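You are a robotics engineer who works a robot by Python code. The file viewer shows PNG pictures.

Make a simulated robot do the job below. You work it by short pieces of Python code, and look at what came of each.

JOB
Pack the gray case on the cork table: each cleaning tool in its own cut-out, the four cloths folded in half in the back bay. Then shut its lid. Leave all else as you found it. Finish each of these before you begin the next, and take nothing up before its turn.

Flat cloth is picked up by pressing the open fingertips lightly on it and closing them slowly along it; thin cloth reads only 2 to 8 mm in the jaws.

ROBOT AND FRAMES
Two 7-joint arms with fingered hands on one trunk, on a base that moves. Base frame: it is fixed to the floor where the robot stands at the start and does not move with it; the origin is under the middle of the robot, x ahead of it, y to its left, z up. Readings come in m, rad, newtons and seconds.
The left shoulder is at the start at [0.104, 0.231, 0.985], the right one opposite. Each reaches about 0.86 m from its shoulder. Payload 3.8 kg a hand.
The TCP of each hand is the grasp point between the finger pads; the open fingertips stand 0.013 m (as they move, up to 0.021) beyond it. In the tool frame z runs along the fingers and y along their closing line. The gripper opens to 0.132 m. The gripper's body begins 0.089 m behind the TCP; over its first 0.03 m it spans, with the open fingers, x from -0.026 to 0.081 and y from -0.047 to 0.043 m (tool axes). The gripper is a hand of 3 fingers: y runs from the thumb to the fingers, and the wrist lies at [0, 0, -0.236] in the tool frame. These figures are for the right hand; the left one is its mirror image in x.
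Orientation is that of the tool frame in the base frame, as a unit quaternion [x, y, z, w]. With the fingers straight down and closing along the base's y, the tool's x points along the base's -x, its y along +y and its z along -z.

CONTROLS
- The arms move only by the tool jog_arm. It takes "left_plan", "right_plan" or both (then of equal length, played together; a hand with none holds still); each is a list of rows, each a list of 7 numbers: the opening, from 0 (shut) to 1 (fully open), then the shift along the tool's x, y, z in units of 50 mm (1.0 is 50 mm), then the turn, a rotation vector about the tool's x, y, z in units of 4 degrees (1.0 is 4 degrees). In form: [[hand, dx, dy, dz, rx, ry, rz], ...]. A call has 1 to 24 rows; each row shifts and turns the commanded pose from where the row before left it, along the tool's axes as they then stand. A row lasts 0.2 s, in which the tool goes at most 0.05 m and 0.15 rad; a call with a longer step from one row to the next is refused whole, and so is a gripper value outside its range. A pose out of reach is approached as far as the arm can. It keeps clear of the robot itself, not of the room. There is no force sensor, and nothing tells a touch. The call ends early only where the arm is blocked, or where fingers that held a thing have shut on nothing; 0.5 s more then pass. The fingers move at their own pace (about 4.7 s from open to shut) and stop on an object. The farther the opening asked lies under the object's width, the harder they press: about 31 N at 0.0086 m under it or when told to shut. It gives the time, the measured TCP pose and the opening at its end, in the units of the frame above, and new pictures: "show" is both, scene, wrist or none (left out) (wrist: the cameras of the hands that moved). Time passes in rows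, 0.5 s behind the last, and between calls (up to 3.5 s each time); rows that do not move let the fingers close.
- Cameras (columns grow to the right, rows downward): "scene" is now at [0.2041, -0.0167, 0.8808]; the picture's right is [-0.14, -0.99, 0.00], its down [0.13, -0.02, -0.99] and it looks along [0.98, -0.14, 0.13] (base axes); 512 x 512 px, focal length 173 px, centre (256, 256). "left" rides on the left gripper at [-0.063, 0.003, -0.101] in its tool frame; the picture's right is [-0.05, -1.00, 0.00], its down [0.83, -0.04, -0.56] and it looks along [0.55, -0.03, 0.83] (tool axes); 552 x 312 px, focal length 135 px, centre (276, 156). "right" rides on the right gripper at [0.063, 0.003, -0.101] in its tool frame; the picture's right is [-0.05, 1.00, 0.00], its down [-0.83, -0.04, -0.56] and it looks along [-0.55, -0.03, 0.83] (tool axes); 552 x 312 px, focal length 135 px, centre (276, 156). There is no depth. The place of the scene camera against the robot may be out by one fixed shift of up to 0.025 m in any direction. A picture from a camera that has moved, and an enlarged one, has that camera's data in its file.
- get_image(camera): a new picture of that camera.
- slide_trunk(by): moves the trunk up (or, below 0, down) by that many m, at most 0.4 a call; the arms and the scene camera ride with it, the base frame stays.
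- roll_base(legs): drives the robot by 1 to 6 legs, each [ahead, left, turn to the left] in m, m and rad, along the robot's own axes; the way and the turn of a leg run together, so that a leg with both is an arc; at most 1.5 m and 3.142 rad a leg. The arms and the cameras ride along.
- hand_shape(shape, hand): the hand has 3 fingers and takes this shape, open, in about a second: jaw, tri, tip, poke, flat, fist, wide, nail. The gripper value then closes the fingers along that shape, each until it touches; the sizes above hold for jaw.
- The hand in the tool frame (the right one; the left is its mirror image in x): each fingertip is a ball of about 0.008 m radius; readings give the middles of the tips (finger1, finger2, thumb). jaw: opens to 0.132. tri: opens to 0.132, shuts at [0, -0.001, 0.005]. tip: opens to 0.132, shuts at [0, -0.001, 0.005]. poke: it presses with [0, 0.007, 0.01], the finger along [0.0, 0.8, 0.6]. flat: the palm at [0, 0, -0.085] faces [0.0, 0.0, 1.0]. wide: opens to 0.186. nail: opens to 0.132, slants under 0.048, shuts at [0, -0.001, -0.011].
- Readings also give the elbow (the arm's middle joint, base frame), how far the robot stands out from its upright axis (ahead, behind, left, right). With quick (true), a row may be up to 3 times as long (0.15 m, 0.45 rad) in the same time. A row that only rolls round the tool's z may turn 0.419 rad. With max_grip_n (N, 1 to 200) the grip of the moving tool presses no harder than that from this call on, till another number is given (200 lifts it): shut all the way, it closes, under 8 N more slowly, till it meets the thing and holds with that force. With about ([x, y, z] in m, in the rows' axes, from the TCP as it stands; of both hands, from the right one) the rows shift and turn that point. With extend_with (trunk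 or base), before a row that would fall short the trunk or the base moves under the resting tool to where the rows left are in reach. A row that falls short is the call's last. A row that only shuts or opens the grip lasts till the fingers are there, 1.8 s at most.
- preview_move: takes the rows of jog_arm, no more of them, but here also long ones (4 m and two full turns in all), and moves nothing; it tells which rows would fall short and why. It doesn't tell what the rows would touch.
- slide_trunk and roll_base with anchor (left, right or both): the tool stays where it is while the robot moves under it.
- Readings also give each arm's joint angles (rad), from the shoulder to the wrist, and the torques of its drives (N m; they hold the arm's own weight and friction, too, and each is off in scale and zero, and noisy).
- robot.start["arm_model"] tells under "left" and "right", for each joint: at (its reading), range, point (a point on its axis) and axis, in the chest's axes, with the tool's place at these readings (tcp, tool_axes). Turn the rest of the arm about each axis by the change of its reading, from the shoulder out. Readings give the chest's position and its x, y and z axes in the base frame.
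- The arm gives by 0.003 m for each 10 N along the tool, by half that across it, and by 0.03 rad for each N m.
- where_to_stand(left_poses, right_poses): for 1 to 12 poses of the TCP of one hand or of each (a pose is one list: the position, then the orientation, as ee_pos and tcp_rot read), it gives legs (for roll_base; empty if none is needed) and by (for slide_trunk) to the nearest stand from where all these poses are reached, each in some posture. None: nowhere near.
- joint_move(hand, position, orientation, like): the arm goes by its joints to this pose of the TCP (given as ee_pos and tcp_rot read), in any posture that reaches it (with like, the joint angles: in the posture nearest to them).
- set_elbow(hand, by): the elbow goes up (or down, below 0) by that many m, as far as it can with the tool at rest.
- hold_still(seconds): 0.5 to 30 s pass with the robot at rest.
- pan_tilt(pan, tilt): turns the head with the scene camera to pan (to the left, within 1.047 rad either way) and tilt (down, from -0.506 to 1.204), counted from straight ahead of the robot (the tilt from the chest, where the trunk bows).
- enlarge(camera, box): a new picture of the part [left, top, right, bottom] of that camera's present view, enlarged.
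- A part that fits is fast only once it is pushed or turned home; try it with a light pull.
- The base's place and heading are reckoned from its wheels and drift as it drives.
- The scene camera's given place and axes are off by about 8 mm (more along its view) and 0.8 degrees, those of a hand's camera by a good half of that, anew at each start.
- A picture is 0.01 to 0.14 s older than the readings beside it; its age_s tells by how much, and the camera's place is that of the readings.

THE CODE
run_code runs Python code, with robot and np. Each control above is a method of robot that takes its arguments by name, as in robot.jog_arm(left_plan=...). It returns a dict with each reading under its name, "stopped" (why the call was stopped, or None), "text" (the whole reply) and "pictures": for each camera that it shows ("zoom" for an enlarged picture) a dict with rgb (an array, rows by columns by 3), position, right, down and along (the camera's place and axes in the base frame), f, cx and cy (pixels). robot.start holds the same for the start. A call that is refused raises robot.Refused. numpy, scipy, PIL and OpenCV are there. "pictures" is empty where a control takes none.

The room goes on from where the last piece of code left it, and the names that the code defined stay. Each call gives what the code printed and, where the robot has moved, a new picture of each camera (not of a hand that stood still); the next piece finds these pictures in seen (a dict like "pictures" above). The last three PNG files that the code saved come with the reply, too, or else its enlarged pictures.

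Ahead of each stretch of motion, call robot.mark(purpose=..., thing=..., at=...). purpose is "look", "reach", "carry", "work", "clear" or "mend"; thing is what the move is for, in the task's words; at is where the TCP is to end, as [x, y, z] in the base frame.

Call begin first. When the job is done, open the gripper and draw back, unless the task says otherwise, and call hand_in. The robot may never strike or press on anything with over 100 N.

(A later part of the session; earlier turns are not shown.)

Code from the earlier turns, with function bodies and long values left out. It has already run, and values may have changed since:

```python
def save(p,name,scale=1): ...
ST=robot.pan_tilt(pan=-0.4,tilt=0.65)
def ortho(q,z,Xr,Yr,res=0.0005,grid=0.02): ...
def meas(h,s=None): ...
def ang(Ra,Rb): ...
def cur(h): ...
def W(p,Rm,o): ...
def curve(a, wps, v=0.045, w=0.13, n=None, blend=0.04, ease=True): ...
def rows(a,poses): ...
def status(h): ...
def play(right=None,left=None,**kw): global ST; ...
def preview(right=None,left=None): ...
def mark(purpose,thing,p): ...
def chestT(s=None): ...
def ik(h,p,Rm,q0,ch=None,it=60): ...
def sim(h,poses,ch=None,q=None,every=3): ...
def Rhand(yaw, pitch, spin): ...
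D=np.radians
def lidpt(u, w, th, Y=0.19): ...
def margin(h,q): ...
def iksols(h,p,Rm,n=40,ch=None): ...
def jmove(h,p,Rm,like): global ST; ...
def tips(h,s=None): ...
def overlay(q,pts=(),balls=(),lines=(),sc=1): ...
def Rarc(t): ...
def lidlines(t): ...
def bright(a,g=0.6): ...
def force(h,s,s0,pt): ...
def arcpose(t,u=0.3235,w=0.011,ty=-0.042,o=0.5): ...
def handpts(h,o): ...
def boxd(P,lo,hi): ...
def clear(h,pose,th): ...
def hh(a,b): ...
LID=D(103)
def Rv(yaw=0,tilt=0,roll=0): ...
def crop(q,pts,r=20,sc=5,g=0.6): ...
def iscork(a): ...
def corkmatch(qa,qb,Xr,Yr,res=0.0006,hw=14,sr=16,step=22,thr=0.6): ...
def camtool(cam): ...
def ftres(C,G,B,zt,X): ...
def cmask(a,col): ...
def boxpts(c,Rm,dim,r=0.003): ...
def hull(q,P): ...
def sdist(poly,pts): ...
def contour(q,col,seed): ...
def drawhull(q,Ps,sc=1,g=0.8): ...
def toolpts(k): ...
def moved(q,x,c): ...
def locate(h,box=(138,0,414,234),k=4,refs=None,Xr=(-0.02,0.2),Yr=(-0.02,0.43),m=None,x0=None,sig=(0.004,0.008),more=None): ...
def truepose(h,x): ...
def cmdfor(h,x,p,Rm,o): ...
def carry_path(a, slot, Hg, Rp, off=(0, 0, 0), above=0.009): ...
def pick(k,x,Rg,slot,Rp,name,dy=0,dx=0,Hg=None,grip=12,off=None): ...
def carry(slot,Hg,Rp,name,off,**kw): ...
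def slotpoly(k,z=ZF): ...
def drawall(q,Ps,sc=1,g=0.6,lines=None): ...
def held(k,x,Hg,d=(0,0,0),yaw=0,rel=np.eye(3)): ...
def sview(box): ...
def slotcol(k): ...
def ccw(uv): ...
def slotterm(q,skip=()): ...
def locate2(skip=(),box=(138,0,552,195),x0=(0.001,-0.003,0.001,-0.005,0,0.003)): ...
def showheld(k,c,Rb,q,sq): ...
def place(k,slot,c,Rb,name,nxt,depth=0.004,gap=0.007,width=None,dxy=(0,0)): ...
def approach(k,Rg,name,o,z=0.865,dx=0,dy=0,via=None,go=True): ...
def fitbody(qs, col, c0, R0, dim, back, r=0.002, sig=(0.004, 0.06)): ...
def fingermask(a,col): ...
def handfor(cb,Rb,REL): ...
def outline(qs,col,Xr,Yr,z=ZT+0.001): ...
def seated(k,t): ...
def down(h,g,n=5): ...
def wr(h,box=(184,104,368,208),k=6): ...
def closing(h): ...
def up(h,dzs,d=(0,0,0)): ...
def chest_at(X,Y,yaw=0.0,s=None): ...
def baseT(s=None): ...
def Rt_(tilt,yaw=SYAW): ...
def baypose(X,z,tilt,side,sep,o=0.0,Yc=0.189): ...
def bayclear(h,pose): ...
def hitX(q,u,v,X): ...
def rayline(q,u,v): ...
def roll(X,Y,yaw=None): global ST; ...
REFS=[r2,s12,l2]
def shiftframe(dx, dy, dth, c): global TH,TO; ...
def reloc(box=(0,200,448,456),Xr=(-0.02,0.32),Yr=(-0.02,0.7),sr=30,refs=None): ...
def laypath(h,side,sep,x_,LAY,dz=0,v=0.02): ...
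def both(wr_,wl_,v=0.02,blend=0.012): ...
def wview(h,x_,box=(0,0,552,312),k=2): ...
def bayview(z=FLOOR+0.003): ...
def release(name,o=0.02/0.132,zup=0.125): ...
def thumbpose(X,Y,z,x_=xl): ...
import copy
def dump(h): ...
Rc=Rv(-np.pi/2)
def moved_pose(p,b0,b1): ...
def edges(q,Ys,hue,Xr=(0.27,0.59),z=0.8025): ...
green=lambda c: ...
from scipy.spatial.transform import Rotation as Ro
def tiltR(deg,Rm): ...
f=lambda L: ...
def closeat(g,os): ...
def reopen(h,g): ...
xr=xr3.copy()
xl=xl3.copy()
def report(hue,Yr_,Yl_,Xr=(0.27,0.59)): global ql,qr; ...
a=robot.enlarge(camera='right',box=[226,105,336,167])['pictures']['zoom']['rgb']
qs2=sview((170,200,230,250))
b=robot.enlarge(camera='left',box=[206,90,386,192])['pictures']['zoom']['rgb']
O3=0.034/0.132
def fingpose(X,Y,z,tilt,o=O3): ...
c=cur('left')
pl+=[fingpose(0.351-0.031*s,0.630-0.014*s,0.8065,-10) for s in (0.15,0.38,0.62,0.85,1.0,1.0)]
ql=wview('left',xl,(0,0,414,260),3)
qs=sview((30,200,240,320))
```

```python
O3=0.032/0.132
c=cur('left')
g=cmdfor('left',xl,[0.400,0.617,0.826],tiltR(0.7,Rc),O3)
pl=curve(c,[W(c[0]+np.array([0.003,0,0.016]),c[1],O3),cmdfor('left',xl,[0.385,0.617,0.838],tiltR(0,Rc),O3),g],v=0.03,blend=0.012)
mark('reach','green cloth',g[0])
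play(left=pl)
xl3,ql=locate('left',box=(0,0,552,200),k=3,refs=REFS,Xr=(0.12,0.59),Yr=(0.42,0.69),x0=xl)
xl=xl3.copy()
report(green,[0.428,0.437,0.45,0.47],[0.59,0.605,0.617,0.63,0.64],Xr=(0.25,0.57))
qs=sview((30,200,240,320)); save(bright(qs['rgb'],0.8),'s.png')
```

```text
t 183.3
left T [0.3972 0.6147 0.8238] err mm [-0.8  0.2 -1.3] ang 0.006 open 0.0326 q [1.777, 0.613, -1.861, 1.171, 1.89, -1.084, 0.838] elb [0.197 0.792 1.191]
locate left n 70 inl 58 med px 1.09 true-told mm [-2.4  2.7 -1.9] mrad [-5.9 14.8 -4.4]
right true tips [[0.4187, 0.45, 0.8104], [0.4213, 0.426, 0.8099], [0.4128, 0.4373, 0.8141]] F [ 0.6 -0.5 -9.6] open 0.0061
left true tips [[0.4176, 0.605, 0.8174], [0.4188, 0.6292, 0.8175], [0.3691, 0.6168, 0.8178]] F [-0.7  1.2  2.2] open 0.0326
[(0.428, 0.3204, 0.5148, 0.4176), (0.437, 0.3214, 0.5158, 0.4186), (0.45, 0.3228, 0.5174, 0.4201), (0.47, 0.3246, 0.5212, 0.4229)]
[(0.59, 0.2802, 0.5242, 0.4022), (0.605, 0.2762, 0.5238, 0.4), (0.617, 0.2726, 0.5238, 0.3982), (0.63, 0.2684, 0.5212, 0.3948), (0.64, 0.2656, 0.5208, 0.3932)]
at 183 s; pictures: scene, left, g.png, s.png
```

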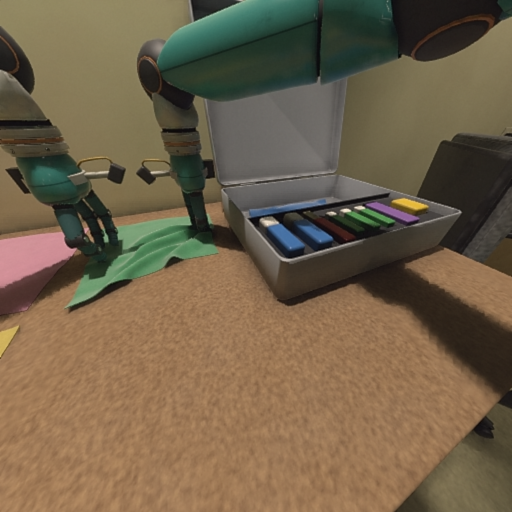

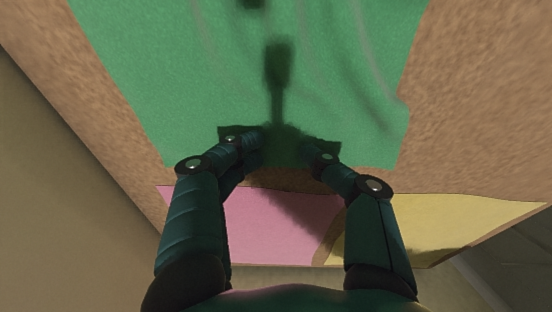

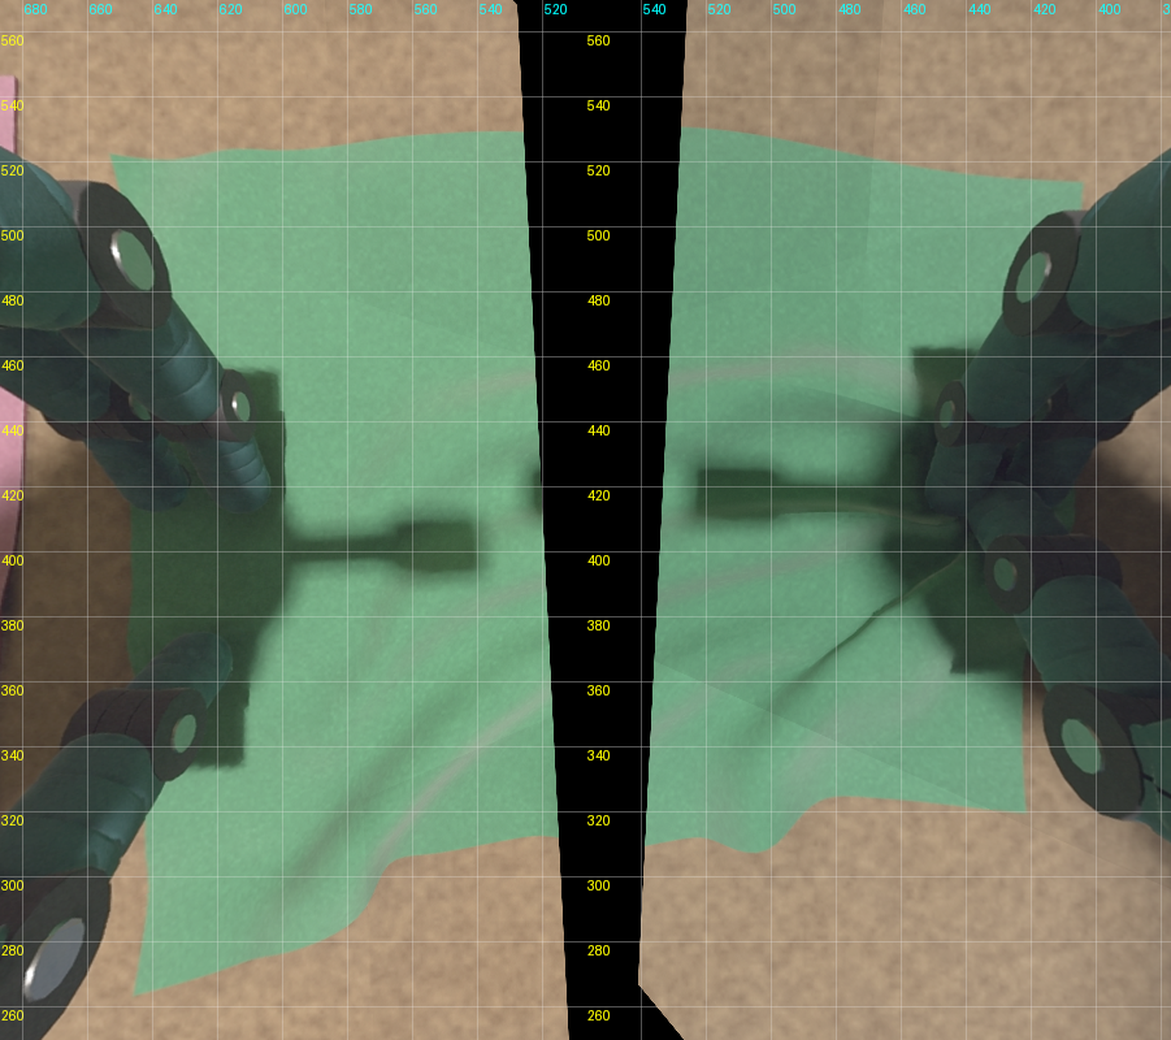

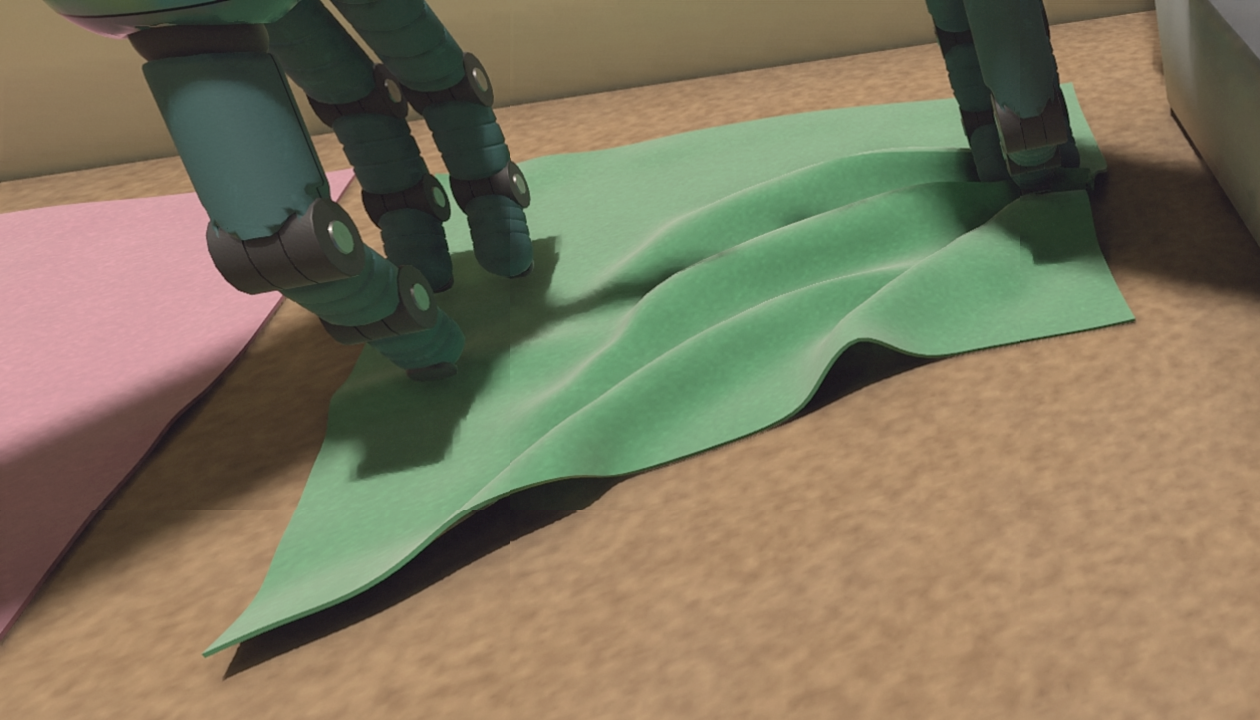

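```python
GL=(0.4005,0.617)
gl=cmdfor('left',xl,[GL[0],GL[1],0.8108],tiltR(0.7,Rc),O3)
sB=copy.deepcopy({k:v for k,v in ST.items() if k!='pictures'})
mark('work','green cloth: pinch the midline',gl[0])
c=cur('left')
pl=[W(gl[0]+np.array([0,0,0.008]),gl[1],O3),W(gl[0]+np.array([0,0,0.003]),gl[1],O3),gl,gl]
play(left=pl)
print(np.round(tips('left')+xl[:3],4).tolist(), force('left',ST,sB,meas('left')[0]), ST['left_fingertips'])
```

```text
t 184.5
left T [0.403  0.6146 0.8167] err mm [-0.8  0.5  2.6] ang 0.007 open 0.0336 q [1.763, 0.599, -1.864, 1.15, 1.868, -1.063, 0.84] elb [0.196 0.789 1.186]
[[0.4234, 0.6049, 0.8108], [0.4246, 0.6291, 0.811], [0.375, 0.6167, 0.8101]] [  2.5014  -1.8909 -14.4978] [[-0.0126, 0.0227, 0.0045], [0.0116, 0.024, 0.0045], [-0.0005, -0.0257, 0.004]]
at 185 s; pictures: scene, left
```

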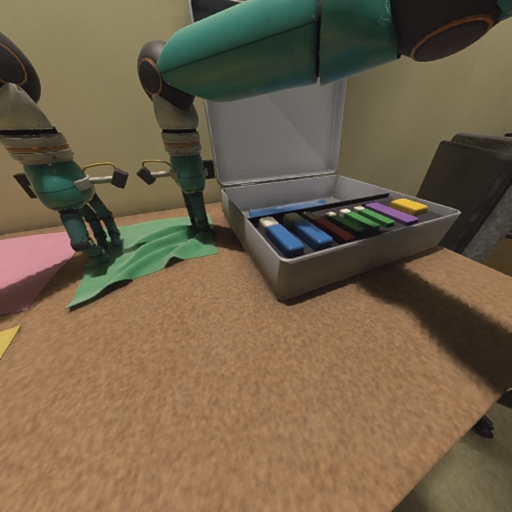

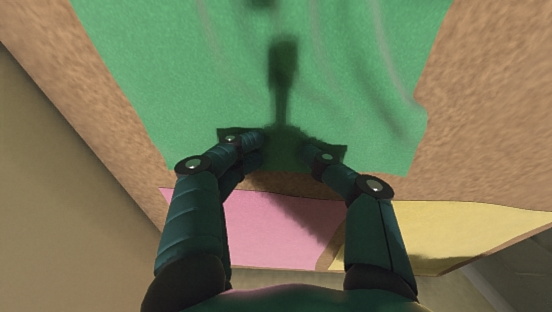

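```python
g2=W(gl[0]+np.array([0,0,0.0003]),tiltR(-1.2,gl[1]),O3)
play(left=[g2,W(g2[0],g2[1],0.026/0.132),W(g2[0],g2[1],0.020/0.132)])
print(np.round(tips('left')+xl[:3],4).tolist(), force('left',ST,sB,meas('left')[0]), ST['left_fingertips'])
ql=wview('left',xl,(0,0,552,200),3)
print(f(edges(ql,[0.59,0.605,0.617,0.63,0.64],green,(0.25,0.57))))
qs=sview((30,200,240,320)); save(bright(qs['rgb'],0.8),'s.png')
b=robot.enlarge(camera='left',box=[206,90,386,192])['pictures']['zoom']['rgb']
save(bright(b,0.55),'z2.png',2)
```

```text
t 186.5
left T [0.4031 0.6135 0.8164] err mm [-0.6 -0.6  2. ] ang 0.002 open 0.0205 q [1.758, 0.586, -1.855, 1.124, 1.88, -1.084, 0.822] elb [0.196 0.786 1.183]
[[0.4189, 0.6044, 0.8103], [0.4187, 0.6288, 0.8092], [0.3828, 0.6164, 0.8118]] [  0.4571   0.1072 -13.0849] [[-0.0119, 0.0181, 0.0043], [0.0125, 0.018, 0.0056], [0.0003, -0.0179, 0.0024]]
[(0.59, 0.3024, 0.5156, 0.409), (0.605, 0.2988, 0.514, 0.4064), (0.617, 0.298, 0.5138, 0.4059), (0.63, 0.2958, 0.511, 0.4034), (0.64, 0.294, 0.5102, 0.4021)]
at 187 s; pictures: scene, left, s.png, z2.png
```

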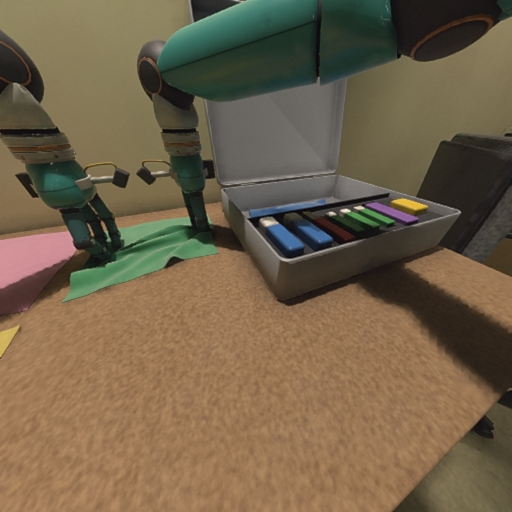

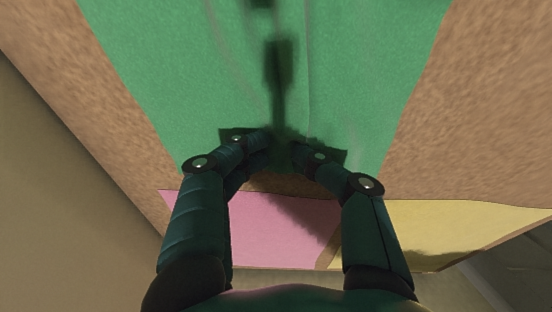

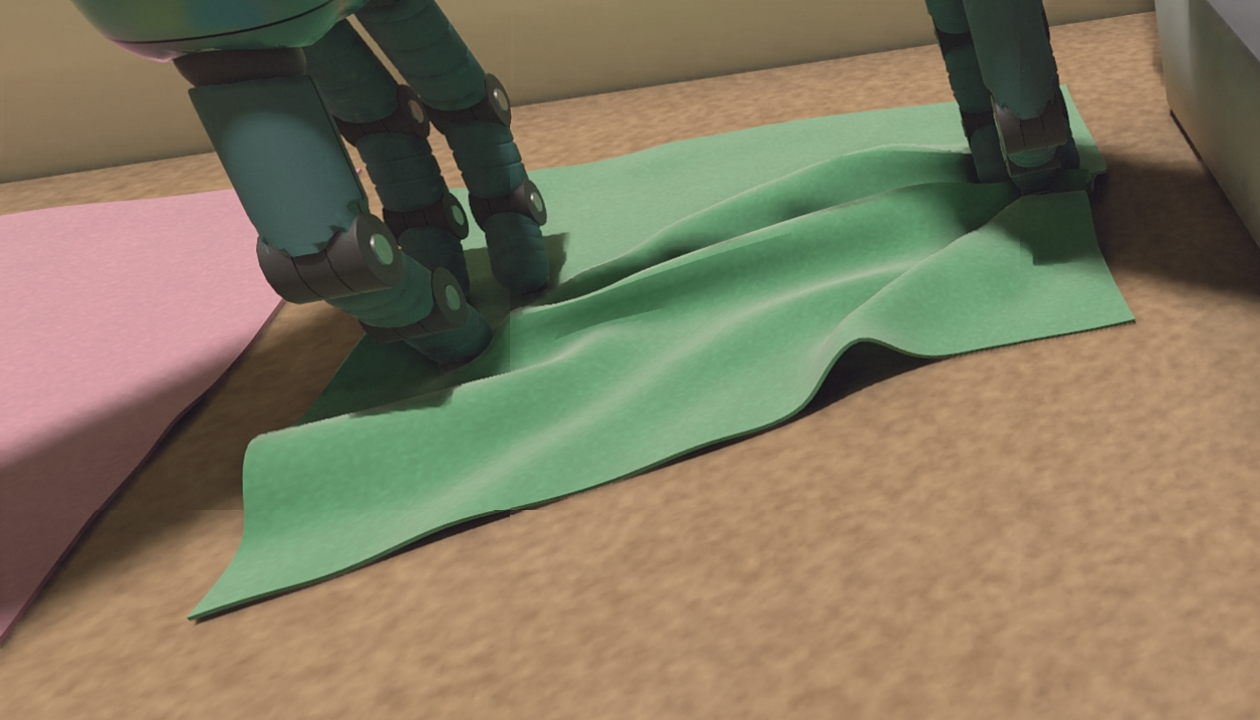

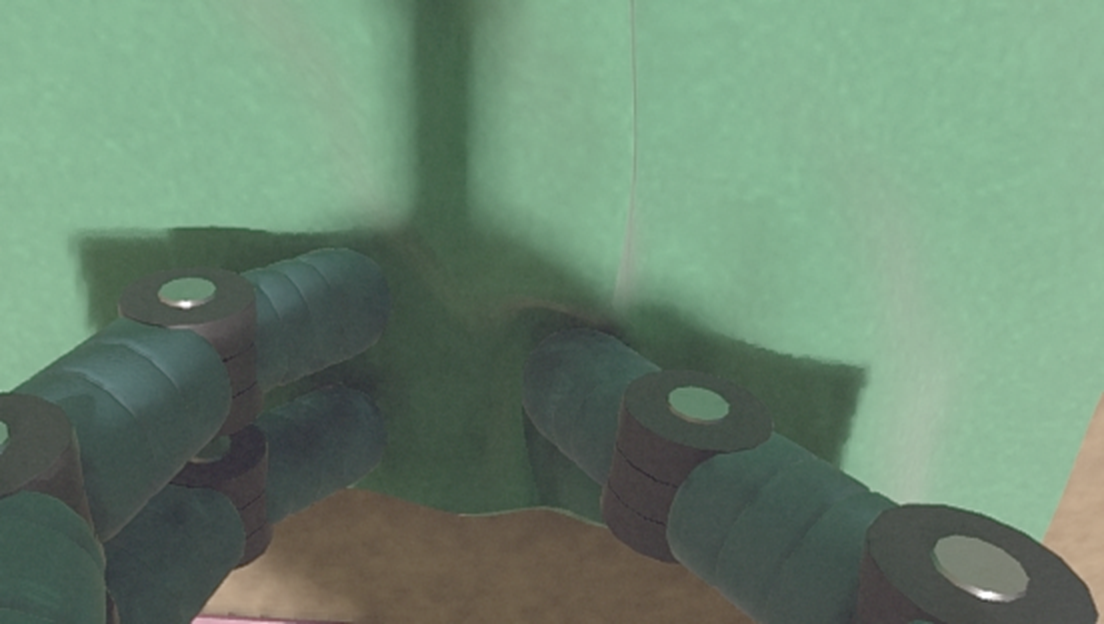

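```python
g3=W(g2[0]+np.array([0,0,0.0003]),tiltR(0.5,g2[1]),0)
play(left=[W(g2[0],g2[1],0.013/0.132),g3,g3])
report(green,[0.428,0.437,0.45,0.47],[0.59,0.605,0.617,0.63,0.64],Xr=(0.25,0.57))
qs=sview((30,200,240,320)); save(bright(qs['rgb'],0.8),'s.png')
b=robot.enlarge(camera='left',box=[206,90,386,192])['pictures']['zoom']['rgb']
save(bright(b,0.55),'z2.png',2)
```

```text
t 187.9
left T [0.4032 0.6142 0.8134] err mm [-0.5  0.1 -1.3] ang 0.002 open 0.0048 q [1.756, 0.592, -1.861, 1.138, 1.869, -1.068, 0.834] elb [0.197 0.788 1.183]
right true tips [[0.4188, 0.4501, 0.8104], [0.4214, 0.4261, 0.8099], [0.4129, 0.4374, 0.8141]] F [ 0.9 -0.4 -9.3] open 0.0061
left true tips [[0.4049, 0.6052, 0.8101], [0.4031, 0.6283, 0.8109], [0.4036, 0.6174, 0.8144]] F [-0.3  0.4 -1.9] open 0.0048
[(0.428, 0.3204, 0.5134, 0.4169), (0.437, 0.3214, 0.5136, 0.4175), (0.45, 0.3228, 0.514, 0.4184), (0.47, 0.3246, 0.5158, 0.4202)]
[(0.59, 0.3038, 0.5124, 0.4081), (0.605, 0.3004, 0.5096, 0.405), (0.617, 0.2994, 0.5084, 0.4039), (0.63, 0.2974, 0.5056, 0.4015), (0.64, 0.295, 0.5038, 0.3994)]
at 188 s; pictures: scene, left, g.png, s.png, z2.png
```

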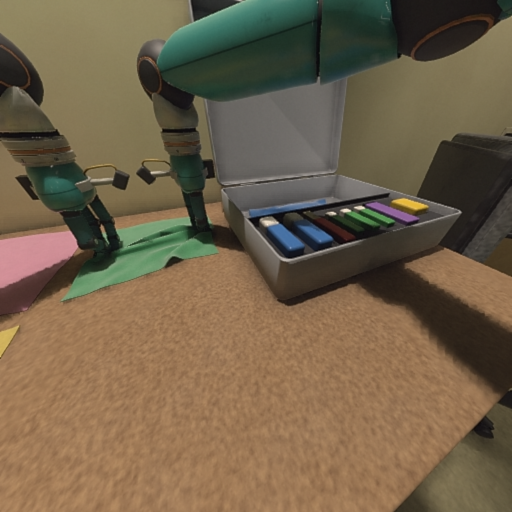

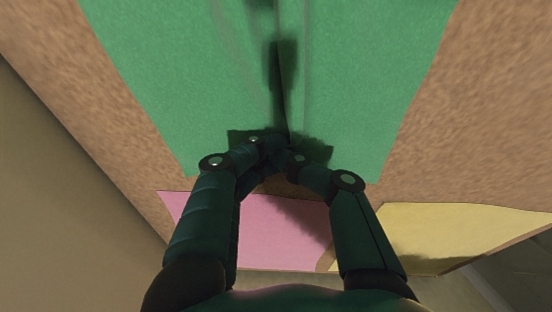

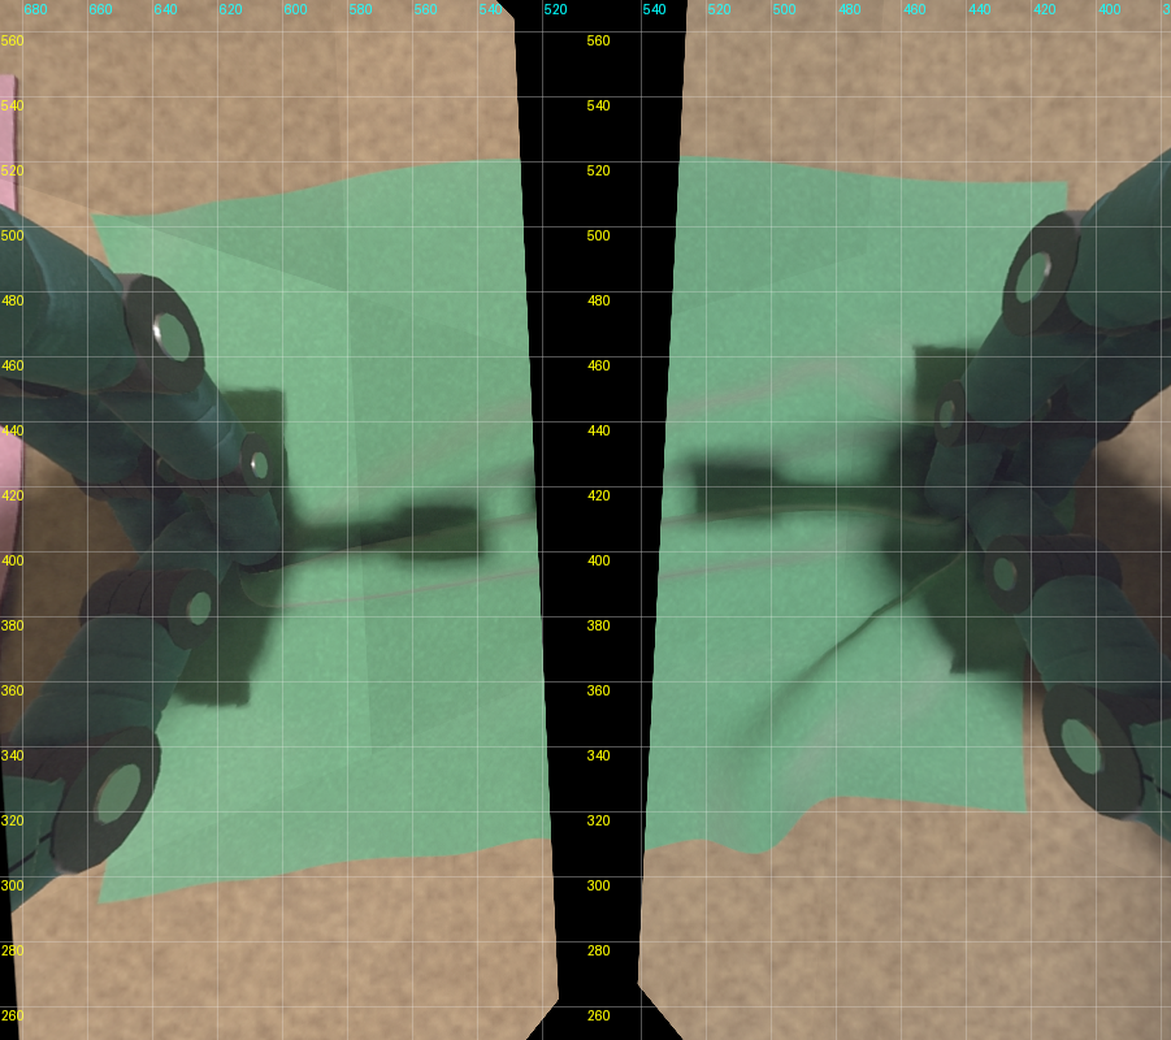

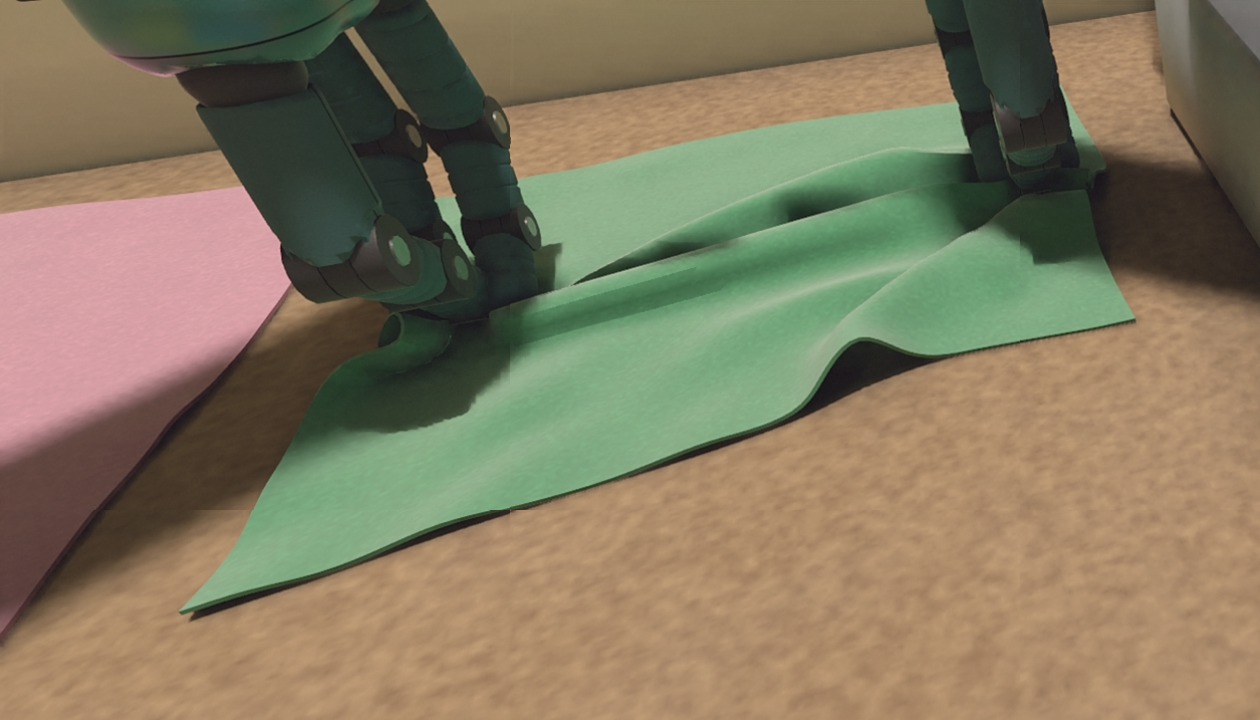

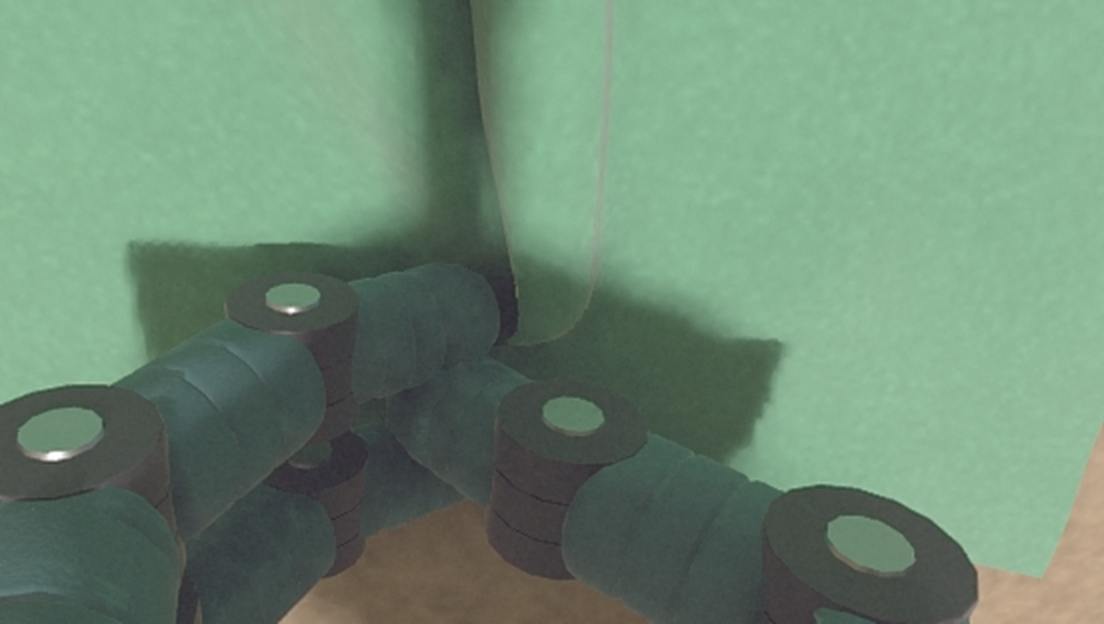

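```python
mark('carry','green cloth',[0.35,0.092,0.826])
dzs=(0.003,0.008,0.016,0.028,0.042)
play(right=up('right',dzs),left=up('left',dzs))
print(ST['left_fingertips'],ST['right_fingertips'])
qs=sview((30,170,240,320)); save(bright(qs['rgb'],0.8),'s.png')
```

```text
t 189.7
right T [0.4126 0.4411 0.8476] err mm [ 1.2  0.  -2.1] ang 0.003 open 0.0058 q [1.489, 0.463, -1.145, 1.035, 1.311, -1.503, 0.843] elb [0.188 0.238 1.106]
left T [0.4036 0.6138 0.8545] err mm [-0.2 -0.3 -2.2] ang 0.002 open 0.0 q [1.822, 0.632, -1.854, 1.189, 1.904, -1.115, 0.84] elb [0.194 0.794 1.211]
[[-0.0116, 0.0, 0.0017], [0.012, -0.0013, 0.0011], [0.0001, 0.0036, -0.0022]] [[0.0121, 0.0041, 0.0023], [-0.0114, 0.0065, 0.0033], [-0.0001, -0.0019, -0.0012]]
at 190 s; pictures: scene, right, left, s.png
```

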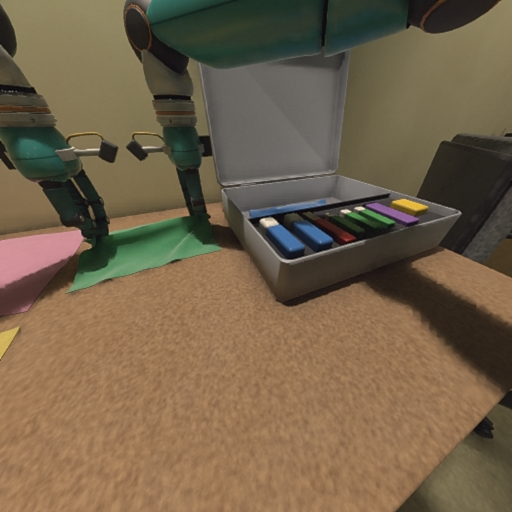

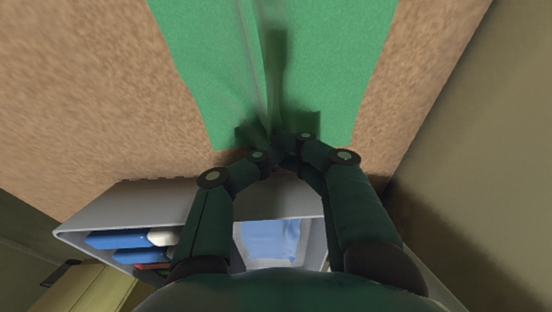

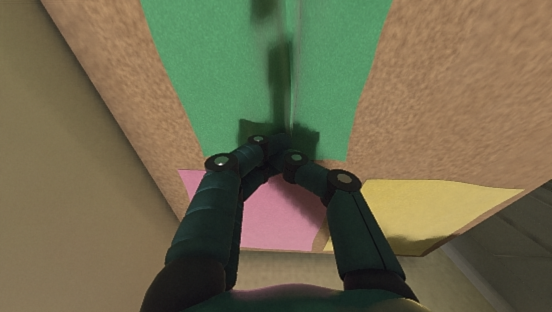

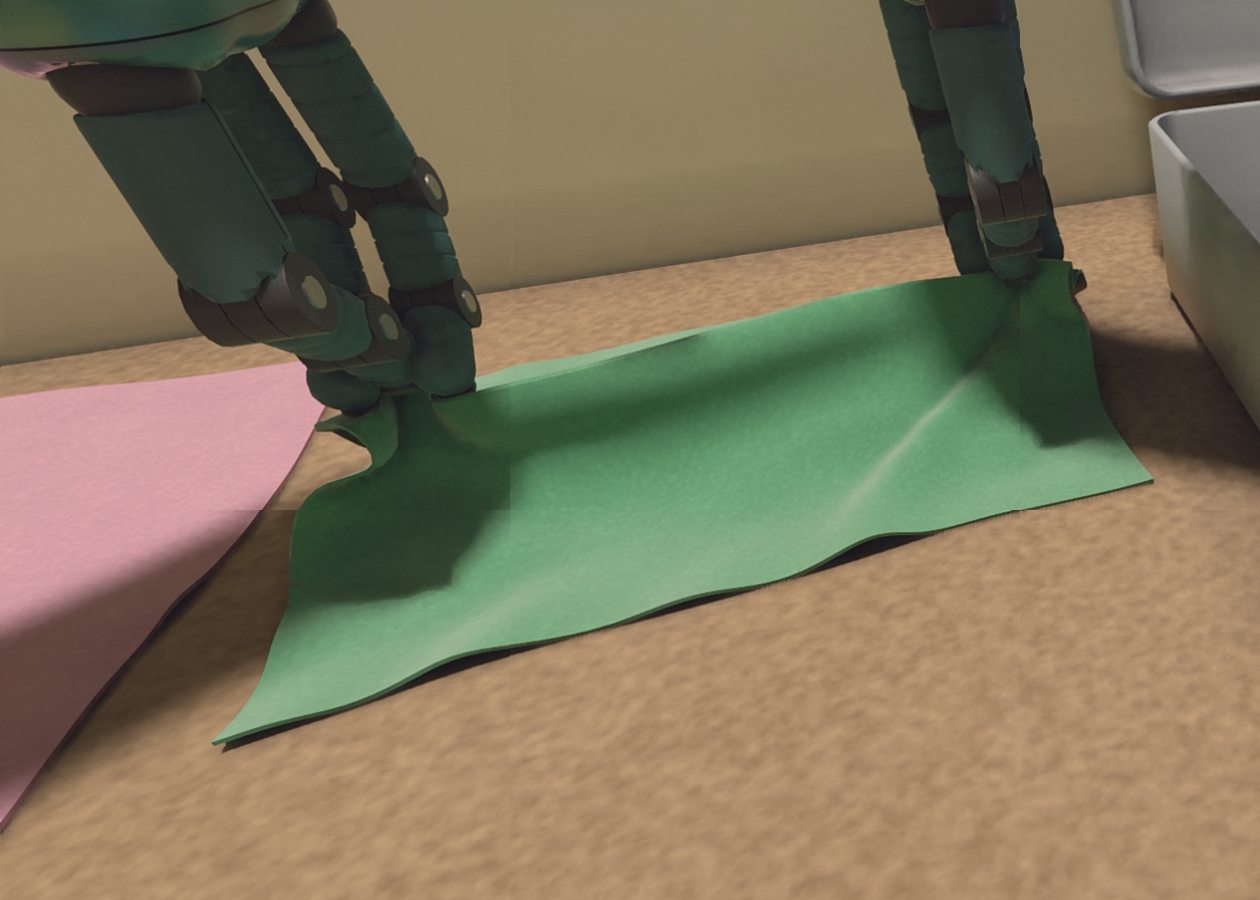

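```python
SB=(-0.21,0.30,0.0)
sep=0.187
b0=baseT()
def carrypose(h,side,x_,sep,z=1.025,X=0.345,tilt=12):
    p=baypose(X,z,tilt,side,sep)
    return cmdfor(h,x_,p[0],p[1],0.0)
tr=moved_pose(carrypose('right',-1,xr,sep),SB,b0); tl=moved_pose(carrypose('left',1,xl,sep),SB,b0)
print(tr[0],tl[0])
cr,cl=cur('right'),cur('left')
mid=(cr[0]+cl[0])/2
dr=(tr[0]-tl[0])/2
def midp(z,X,Y,t):
    m=np.array([X,Y,z]); 
    return W(m+dr,tiltR(t,Rc),0),W(m-dr,tiltR(t,Rc),0)
m1=midp(0.92,0.405,0.530,3); m2=midp(1.022,0.395,0.530,11)
a,b=both([m1[0],m2[0],tr],[m1[1],m2[1],tl],v=0.028,blend=0.03)
print(len(a))
for p,q in zip(a,b): print(np.round(p[0],3),np.round(q[0],3),round(np.linalg.norm(p[0]-q[0]),4),clear('right',p,LID))
pv=preview(right=a,left=b)
```

```text
[0.3849 0.3008 1.0235] [0.394  0.4816 1.0291]
12
[0.409 0.441 0.863] [0.405 0.615 0.87 ] 0.1748 (0.043, 0.049)
[0.405 0.44  0.891] [0.407 0.618 0.898] 0.178 (0.046, 0.054)
[0.401 0.44  0.918] [0.409 0.62  0.925] 0.1808 (0.057, 0.062)
[0.398 0.44  0.946] [0.407 0.62  0.952] 0.1812 (0.076, 0.07)
[0.395 0.44  0.973] [0.404 0.62  0.98 ] 0.1812 (0.099, 0.078)
[0.392 0.44  1.001] [0.401 0.62  1.007] 0.1812 (0.124, 0.087)
[0.39  0.425 1.02 ] [0.399 0.605 1.025] 0.1804 (0.138, 0.088)
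[0.389 0.398 1.021] [0.398 0.578 1.026] 0.1806 (0.133, 0.083)
[0.388 0.37  1.021] [0.397 0.55  1.027] 0.1808 (0.132, 0.084)
[0.387 0.342 1.022] [0.396 0.523 1.028] 0.1809 (0.133, 0.085)
[0.385 0.315 1.023] [0.395 0.495 1.029] 0.1811 (0.133, 0.087)
[0.385 0.301 1.024] [0.394 0.482 1.029] 0.1812 (0.134, 0.087)
every row is in reach
left fingertips at the last pose, as now bent (base frame): [[0.943, 0.062, 1.026], [0.939, 0.085, 1.026], [0.945, 0.074, 1.03]]
right fingertips at the last pose, as now bent (base frame): [[0.962, -0.095, 1.02], [0.967, -0.118, 1.019], [0.957, -0.107, 1.022]]
at 190 s; pictures: scene
```

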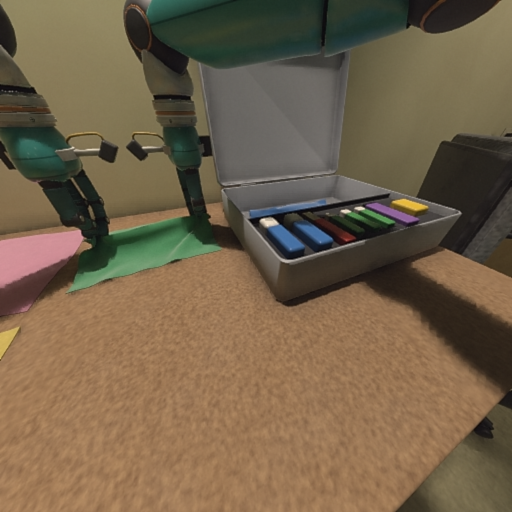

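```python
mark('carry','green cloth',[0.426,0.095,0.83])
play(right=a,left=b)
qs=sview((130,60,330,260)); save(bright(qs['rgb'],0.8),'s.png')
```

```text
t 193.2
right T [0.3852 0.3003 1.0212] err mm [ 0.4 -0.4 -2.3] ang 0.003 open 0.0058 q [1.538, 1.016, -0.969, 1.618, 1.431, -1.665, 0.925] elb [0.14  0.085 1.188]
left T [0.3932 0.482  1.0276] err mm [-0.8  0.4 -1.5] ang 0.005 open 0.0 q [2.168, 0.511, -1.766, 1.248, 1.913, -1.241, 1.098] elb [0.174 0.724 1.311]
at 193 s; pictures: scene, right, left, s.png
```

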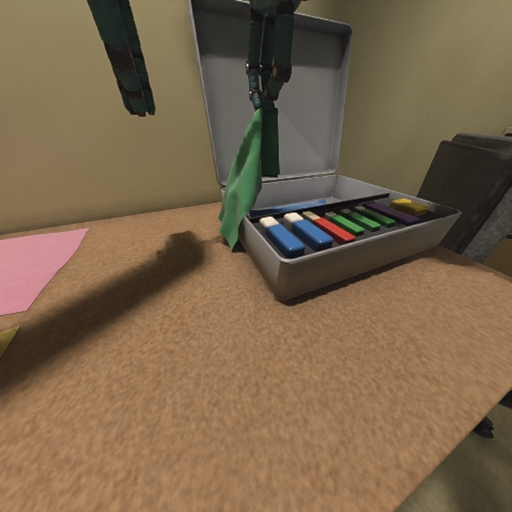

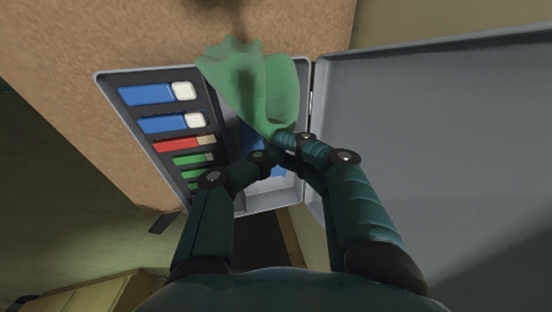

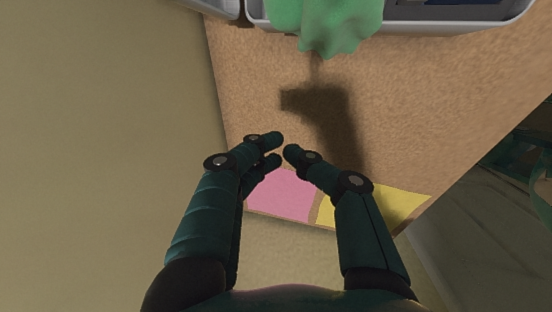

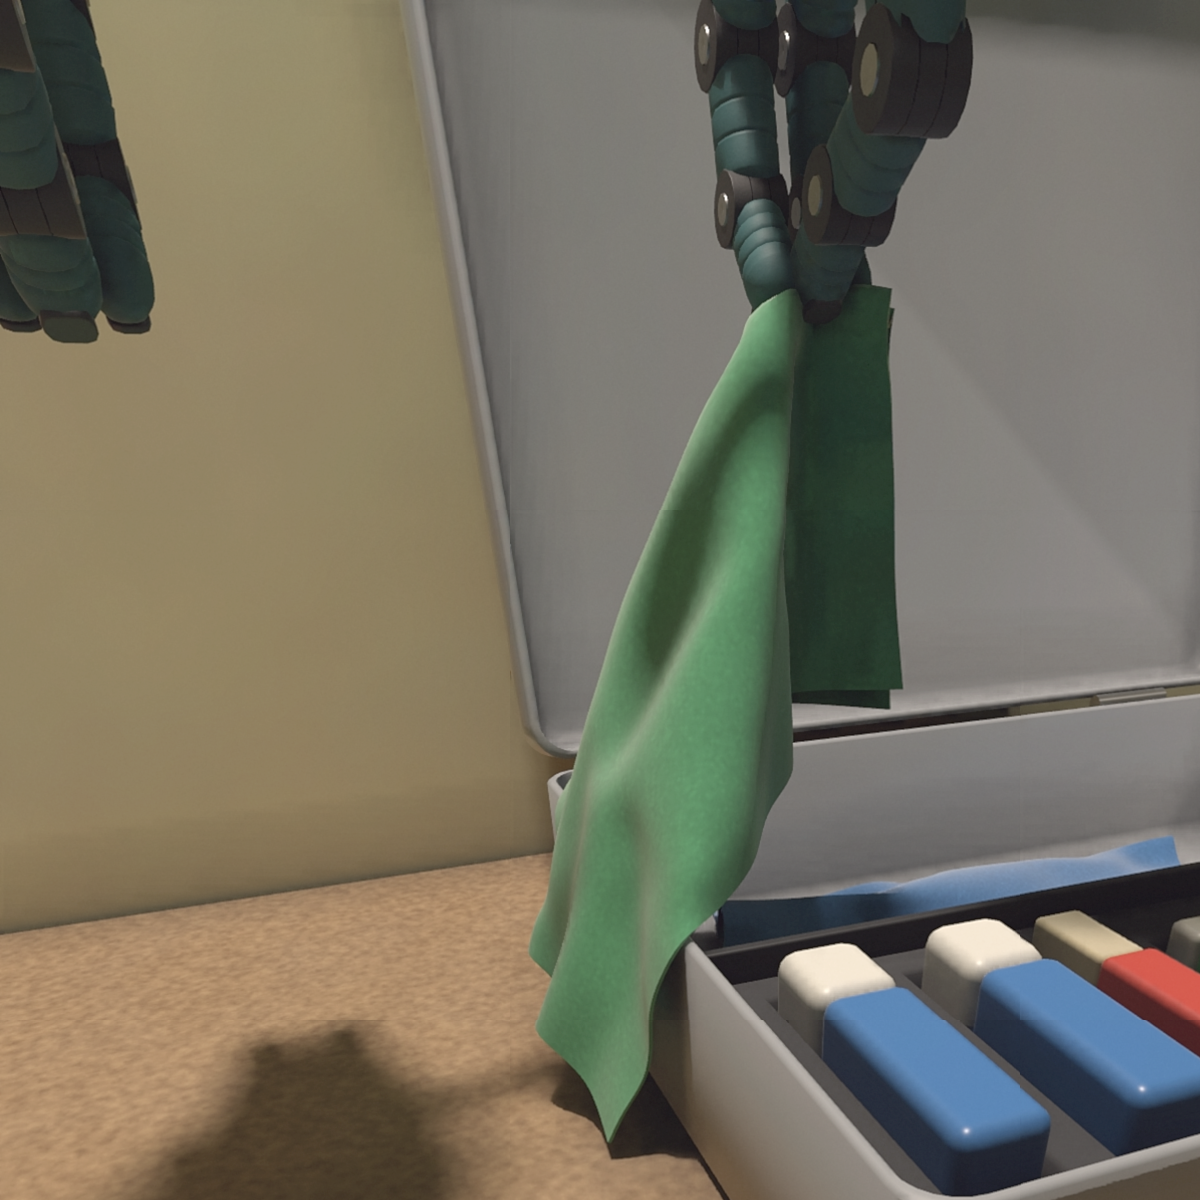

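```python
def rollR(deg,Rm): return Ro.from_rotvec([D(deg),0,0]).as_matrix()@Rm
print([ (j['range']) for j in robot.start['arm_model']['right']['joints']] if 'joints' in robot.start['arm_model']['right'] else robot.start['arm_model']['right'])
tR=W([0.365,0.425,1.085],tiltR(12,Rc),0)
tL=W([0.365,0.60,0.925],rollR(-60,Rc),0.045/0.132)
a=curve(cur('right'),[W([0.38,0.33,1.07],tiltR(12,Rc),0),tR],n=12,blend=0.04)
b=curve(cur('left'),[tL],n=12)
sim('right',a); sim('left',b)
g=W([0.365,0.46,0.895],rollR(-60,Rc),0.045/0.132)
sim('left',b+curve(tL,[g]))
pv=preview(right=a,left=b)
```

```text
{'at': [2.82499, 1.6619, -1.35385, 2.05513, 2.33508, -2.00852, -0.40492], 'range': [[-1.15192, 2.96706], [-0.40143, 2.56563], [-2.56563, 2.56563], [0.03491, 2.51327], [-2.86234, 2.86234], [-2.00713, 2.00713], [-3.00197, 3.00197]], 'point': [[0.02, -0.1739, 0.0], [0.0264, -0.2312, 0.038], [0.0326, -0.3159, 0.0842], [0.0499, -0.4995, 0.2177], [0.0579, -0.4363, 0.2945], [0.0684, -0.2675, 0.4056], [0.0995, -0.2675, 0.3602]], 'axis': [[0.0, -0.9553, 0.2955], [0.9503, -0.092, -0.2974], [0.0645, -0.8764, 0.4773], [-0.9936, -0.0119, 0.1125], [0.0522, 0.8342, 0.549], [0.76, -0.3898, 0.52], [0.5646, -0.0003, -0.8254]], 'slides': [False, False, False, False, False, False, False], 'tcp': [0.2019, -0.2676, 0.2105], 'tool_axes': [[-0.8254, -0.0045, -0.5646], [-0.0036, 1.0, -0.0028], [0.5646, -0.0003, -0.8254]]}
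0 [0.384 0.304 1.029] e 0.0000 [ 1.58  1.02 -1.    1.62  1.46 -1.66  0.93] elb [0.14 0.09 1.2 ] wr [0.34 0.3  1.26]
3 [0.38  0.327 1.063] e 0.0000 [ 1.72  1.01 -1.1   1.6   1.55 -1.65  0.97] elb [0.15 0.1  1.23] wr [0.33 0.33 1.29]
6 [0.374 0.365 1.076] e 0.0000 [ 1.83  0.96 -1.2   1.59  1.6  -1.62  1.03] elb [0.15 0.12 1.26] wr [0.33 0.37 1.31]
9 [0.368 0.405 1.082] e 0.0000 [ 1.92  0.88 -1.28  1.57  1.65 -1.58  1.1 ] elb [0.16 0.15 1.27] wr [0.32 0.41 1.31]
11 [0.365 0.425 1.085] e 0.0000 [ 1.96  0.84 -1.32  1.55  1.68 -1.56  1.13] elb [0.17 0.17 1.28] wr [0.32 0.42 1.32]
0 [0.393 0.487 1.024] e 0.0000 [ 2.14  0.56 -1.73  1.3   1.89 -1.21  1.11] elb [0.18 0.74 1.31] wr [0.34 0.5  1.26]
3 [0.385 0.519 0.996] e 0.0000 [ 1.93  0.81 -1.6   1.5   1.9  -1.02  1.02] elb [0.18 0.83 1.27] wr [0.35 0.6  1.22]
6 [0.377 0.552 0.968] e 0.0000 [ 1.66  0.98 -1.42  1.56  2.03 -0.88  0.76] elb [0.15 0.91 1.2 ] wr [0.36 0.69 1.16]
9 [0.369 0.584 0.939] e 0.0000 [ 1.31  1.03 -1.15  1.49  2.25 -0.9   0.39] elb [0.12 0.94 1.13] wr [0.36 0.77 1.09]
11 [0.365 0.6   0.925] e 0.0000 [ 1.13  0.99 -0.97  1.4   2.32 -0.99  0.23] elb [0.11 0.95 1.08] wr [0.37 0.8  1.04]
0 [0.393 0.487 1.024] e 0.0000 [ 2.14  0.56 -1.73  1.3   1.89 -1.21  1.11] elb [0.18 0.74 1.31] wr [0.34 0.5  1.26]
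3 [0.385 0.519 0.996] e 0.0000 [ 1.93  0.81 -1.6   1.5   1.9  -1.02  1.02] elb [0.18 0.83 1.27] wr [0.35 0.6  1.22]
6 [0.377 0.552 0.968] e 0.0000 [ 1.66  0.98 -1.42  1.56  2.03 -0.88  0.76] elb [0.15 0.91 1.2 ] wr [0.36 0.69 1.16]
9 [0.369 0.584 0.939] e 0.0000 [ 1.31  1.03 -1.15  1.49  2.25 -0.9   0.39] elb [0.12 0.94 1.13] wr [0.36 0.77 1.09]
12 [0.365 0.582 0.921] e 0.0000 [ 1.12  0.94 -0.95  1.4   2.27 -0.98  0.27] elb [0.11 0.94 1.07] wr [0.37 0.79 1.04]
15 [0.365 0.478 0.899] e 0.0000 [ 1.17  0.72 -0.98  1.36  2.09 -0.86  0.42] elb [0.14 0.88 1.05] wr [0.37 0.68 1.02]
16 [0.365 0.46  0.895] e 0.0000 [ 1.17  0.67 -0.98  1.34  2.05 -0.85  0.44] elb [0.14 0.86 1.04] wr [0.37 0.66 1.01]
every row is in reach
left fingertips at the last pose, as now bent (base frame): [[0.903, 0.176, 0.931], [0.9, 0.188, 0.91], [0.886, 0.183, 0.922]]
right fingertips at the last pose, as now bent (base frame): [[0.924, 0.025, 1.082], [0.93, 0.002, 1.081], [0.92, 0.013, 1.083]]
at 193 s; pictures: scene
```

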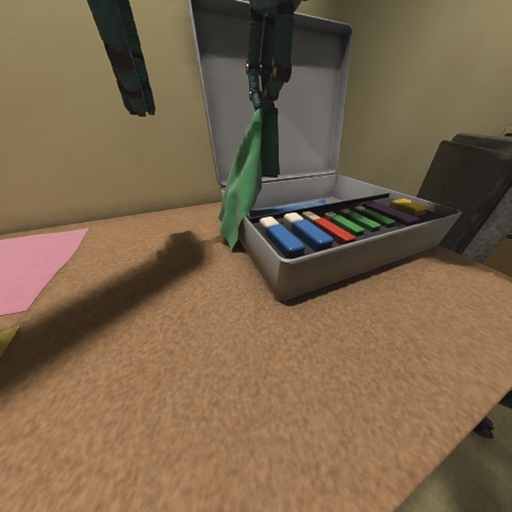

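```python
tR=W([0.39,0.297,1.15],tiltR(12,Rc),0)
a=curve(cur('right'),[tR],v=0.028)
sim('right',a)
b0=baseT(); ch=chest_at(*SB)
l0=moved_pose(cur('left'),b0,SB)
tL=W([0.345,0.27,0.985],rollR(-60,Rc),0.045/0.132)
g=W([0.345,0.135,0.955],rollR(-60,Rc),0.045/0.132)
sim('left',curve(l0,[tL])+curve(tL,[g]),ch)
pv=preview(right=a)
```

```text
0 [0.385 0.3   1.036] e 0.0000 [ 1.59  1.03 -1.    1.61  1.47 -1.66  0.92] elb [0.14 0.09 1.2 ] wr [0.34 0.3  1.27]
3 [0.388 0.298 1.112] e 0.0000 [ 1.8   1.06 -1.09  1.51  1.61 -1.71  0.86] elb [0.14 0.1  1.26] wr [0.34 0.3  1.34]
5 [0.39  0.297 1.15 ] e 0.0000 [ 1.92  1.06 -1.17  1.43  1.68 -1.73  0.81] elb [0.13 0.1  1.29] wr [0.34 0.3  1.38]
0 [0.349 0.279 1.027] e 0.0000 [ 2.14  0.55 -1.72  1.28  1.9  -1.21  1.1 ] elb [0.13 0.54 1.31] wr [0.3  0.29 1.26]
3 [0.348 0.276 1.012] e 0.0000 [ 1.93  0.73 -1.54  1.39  1.94 -1.02  0.99] elb [0.14 0.61 1.26] wr [0.32 0.37 1.23]
6 [0.346 0.273 0.997] e 0.0000 [ 1.64  0.81 -1.31  1.4   2.08 -0.89  0.75] elb [0.13 0.66 1.19] wr [0.33 0.43 1.17]
9 [0.345 0.27  0.985] e 0.0000 [ 1.37  0.76 -1.04  1.33  2.2  -0.9   0.5 ] elb [0.12 0.67 1.11] wr [0.35 0.47 1.1 ]
12 [0.345 0.186 0.966] e 0.0000 [ 1.4   0.54 -1.04  1.21  2.07 -0.85  0.57] elb [0.14 0.6  1.09] wr [0.35 0.39 1.08]
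14 [0.345 0.135 0.955] e 0.0000 [ 1.42  0.4  -1.03  1.08  2.01 -0.83  0.58] elb [0.14 0.56 1.08] wr [0.35 0.34 1.07]
every row is in reach
right fingertips at the last pose, as now bent (base frame): [[0.966, -0.098, 1.146], [0.973, -0.121, 1.146], [0.962, -0.111, 1.148]]
at 193 s; pictures: scene
```

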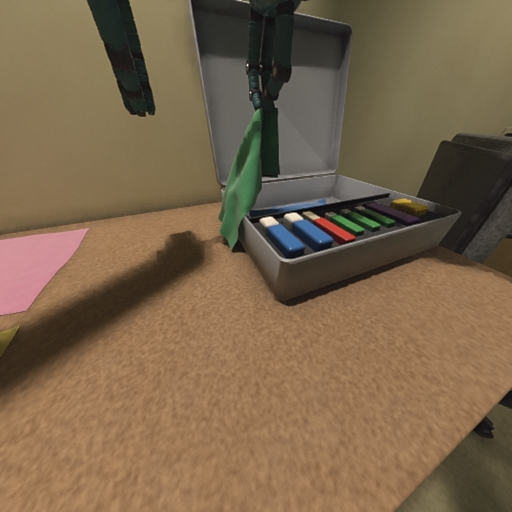

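```python
mark('mend','green cloth: lift it clear to pinch its left end again',[0.345,0.095,1.15])
play(right=a)
qs=sview((170,0,350,260)); save(bright(qs['rgb'],0.8),'s0.png',0.7)
print(hitX(qs,0,0,0.39))
```

```text
STOPPED stopped in row 2 (left hand): the held thing left the tool; the commanded pose is now the measured one
right T [0.3866 0.2999 1.0508] err mm [ -3.4   2.9 -99.2] ang 0.022 open 0.0058 q [1.587, 1.016, -0.948, 1.585, 1.461, -1.716, 0.908] elb [0.143 0.09  1.202]
[0.39   0.42   1.1133]
at 194 s; pictures: scene, right, s0.png
```

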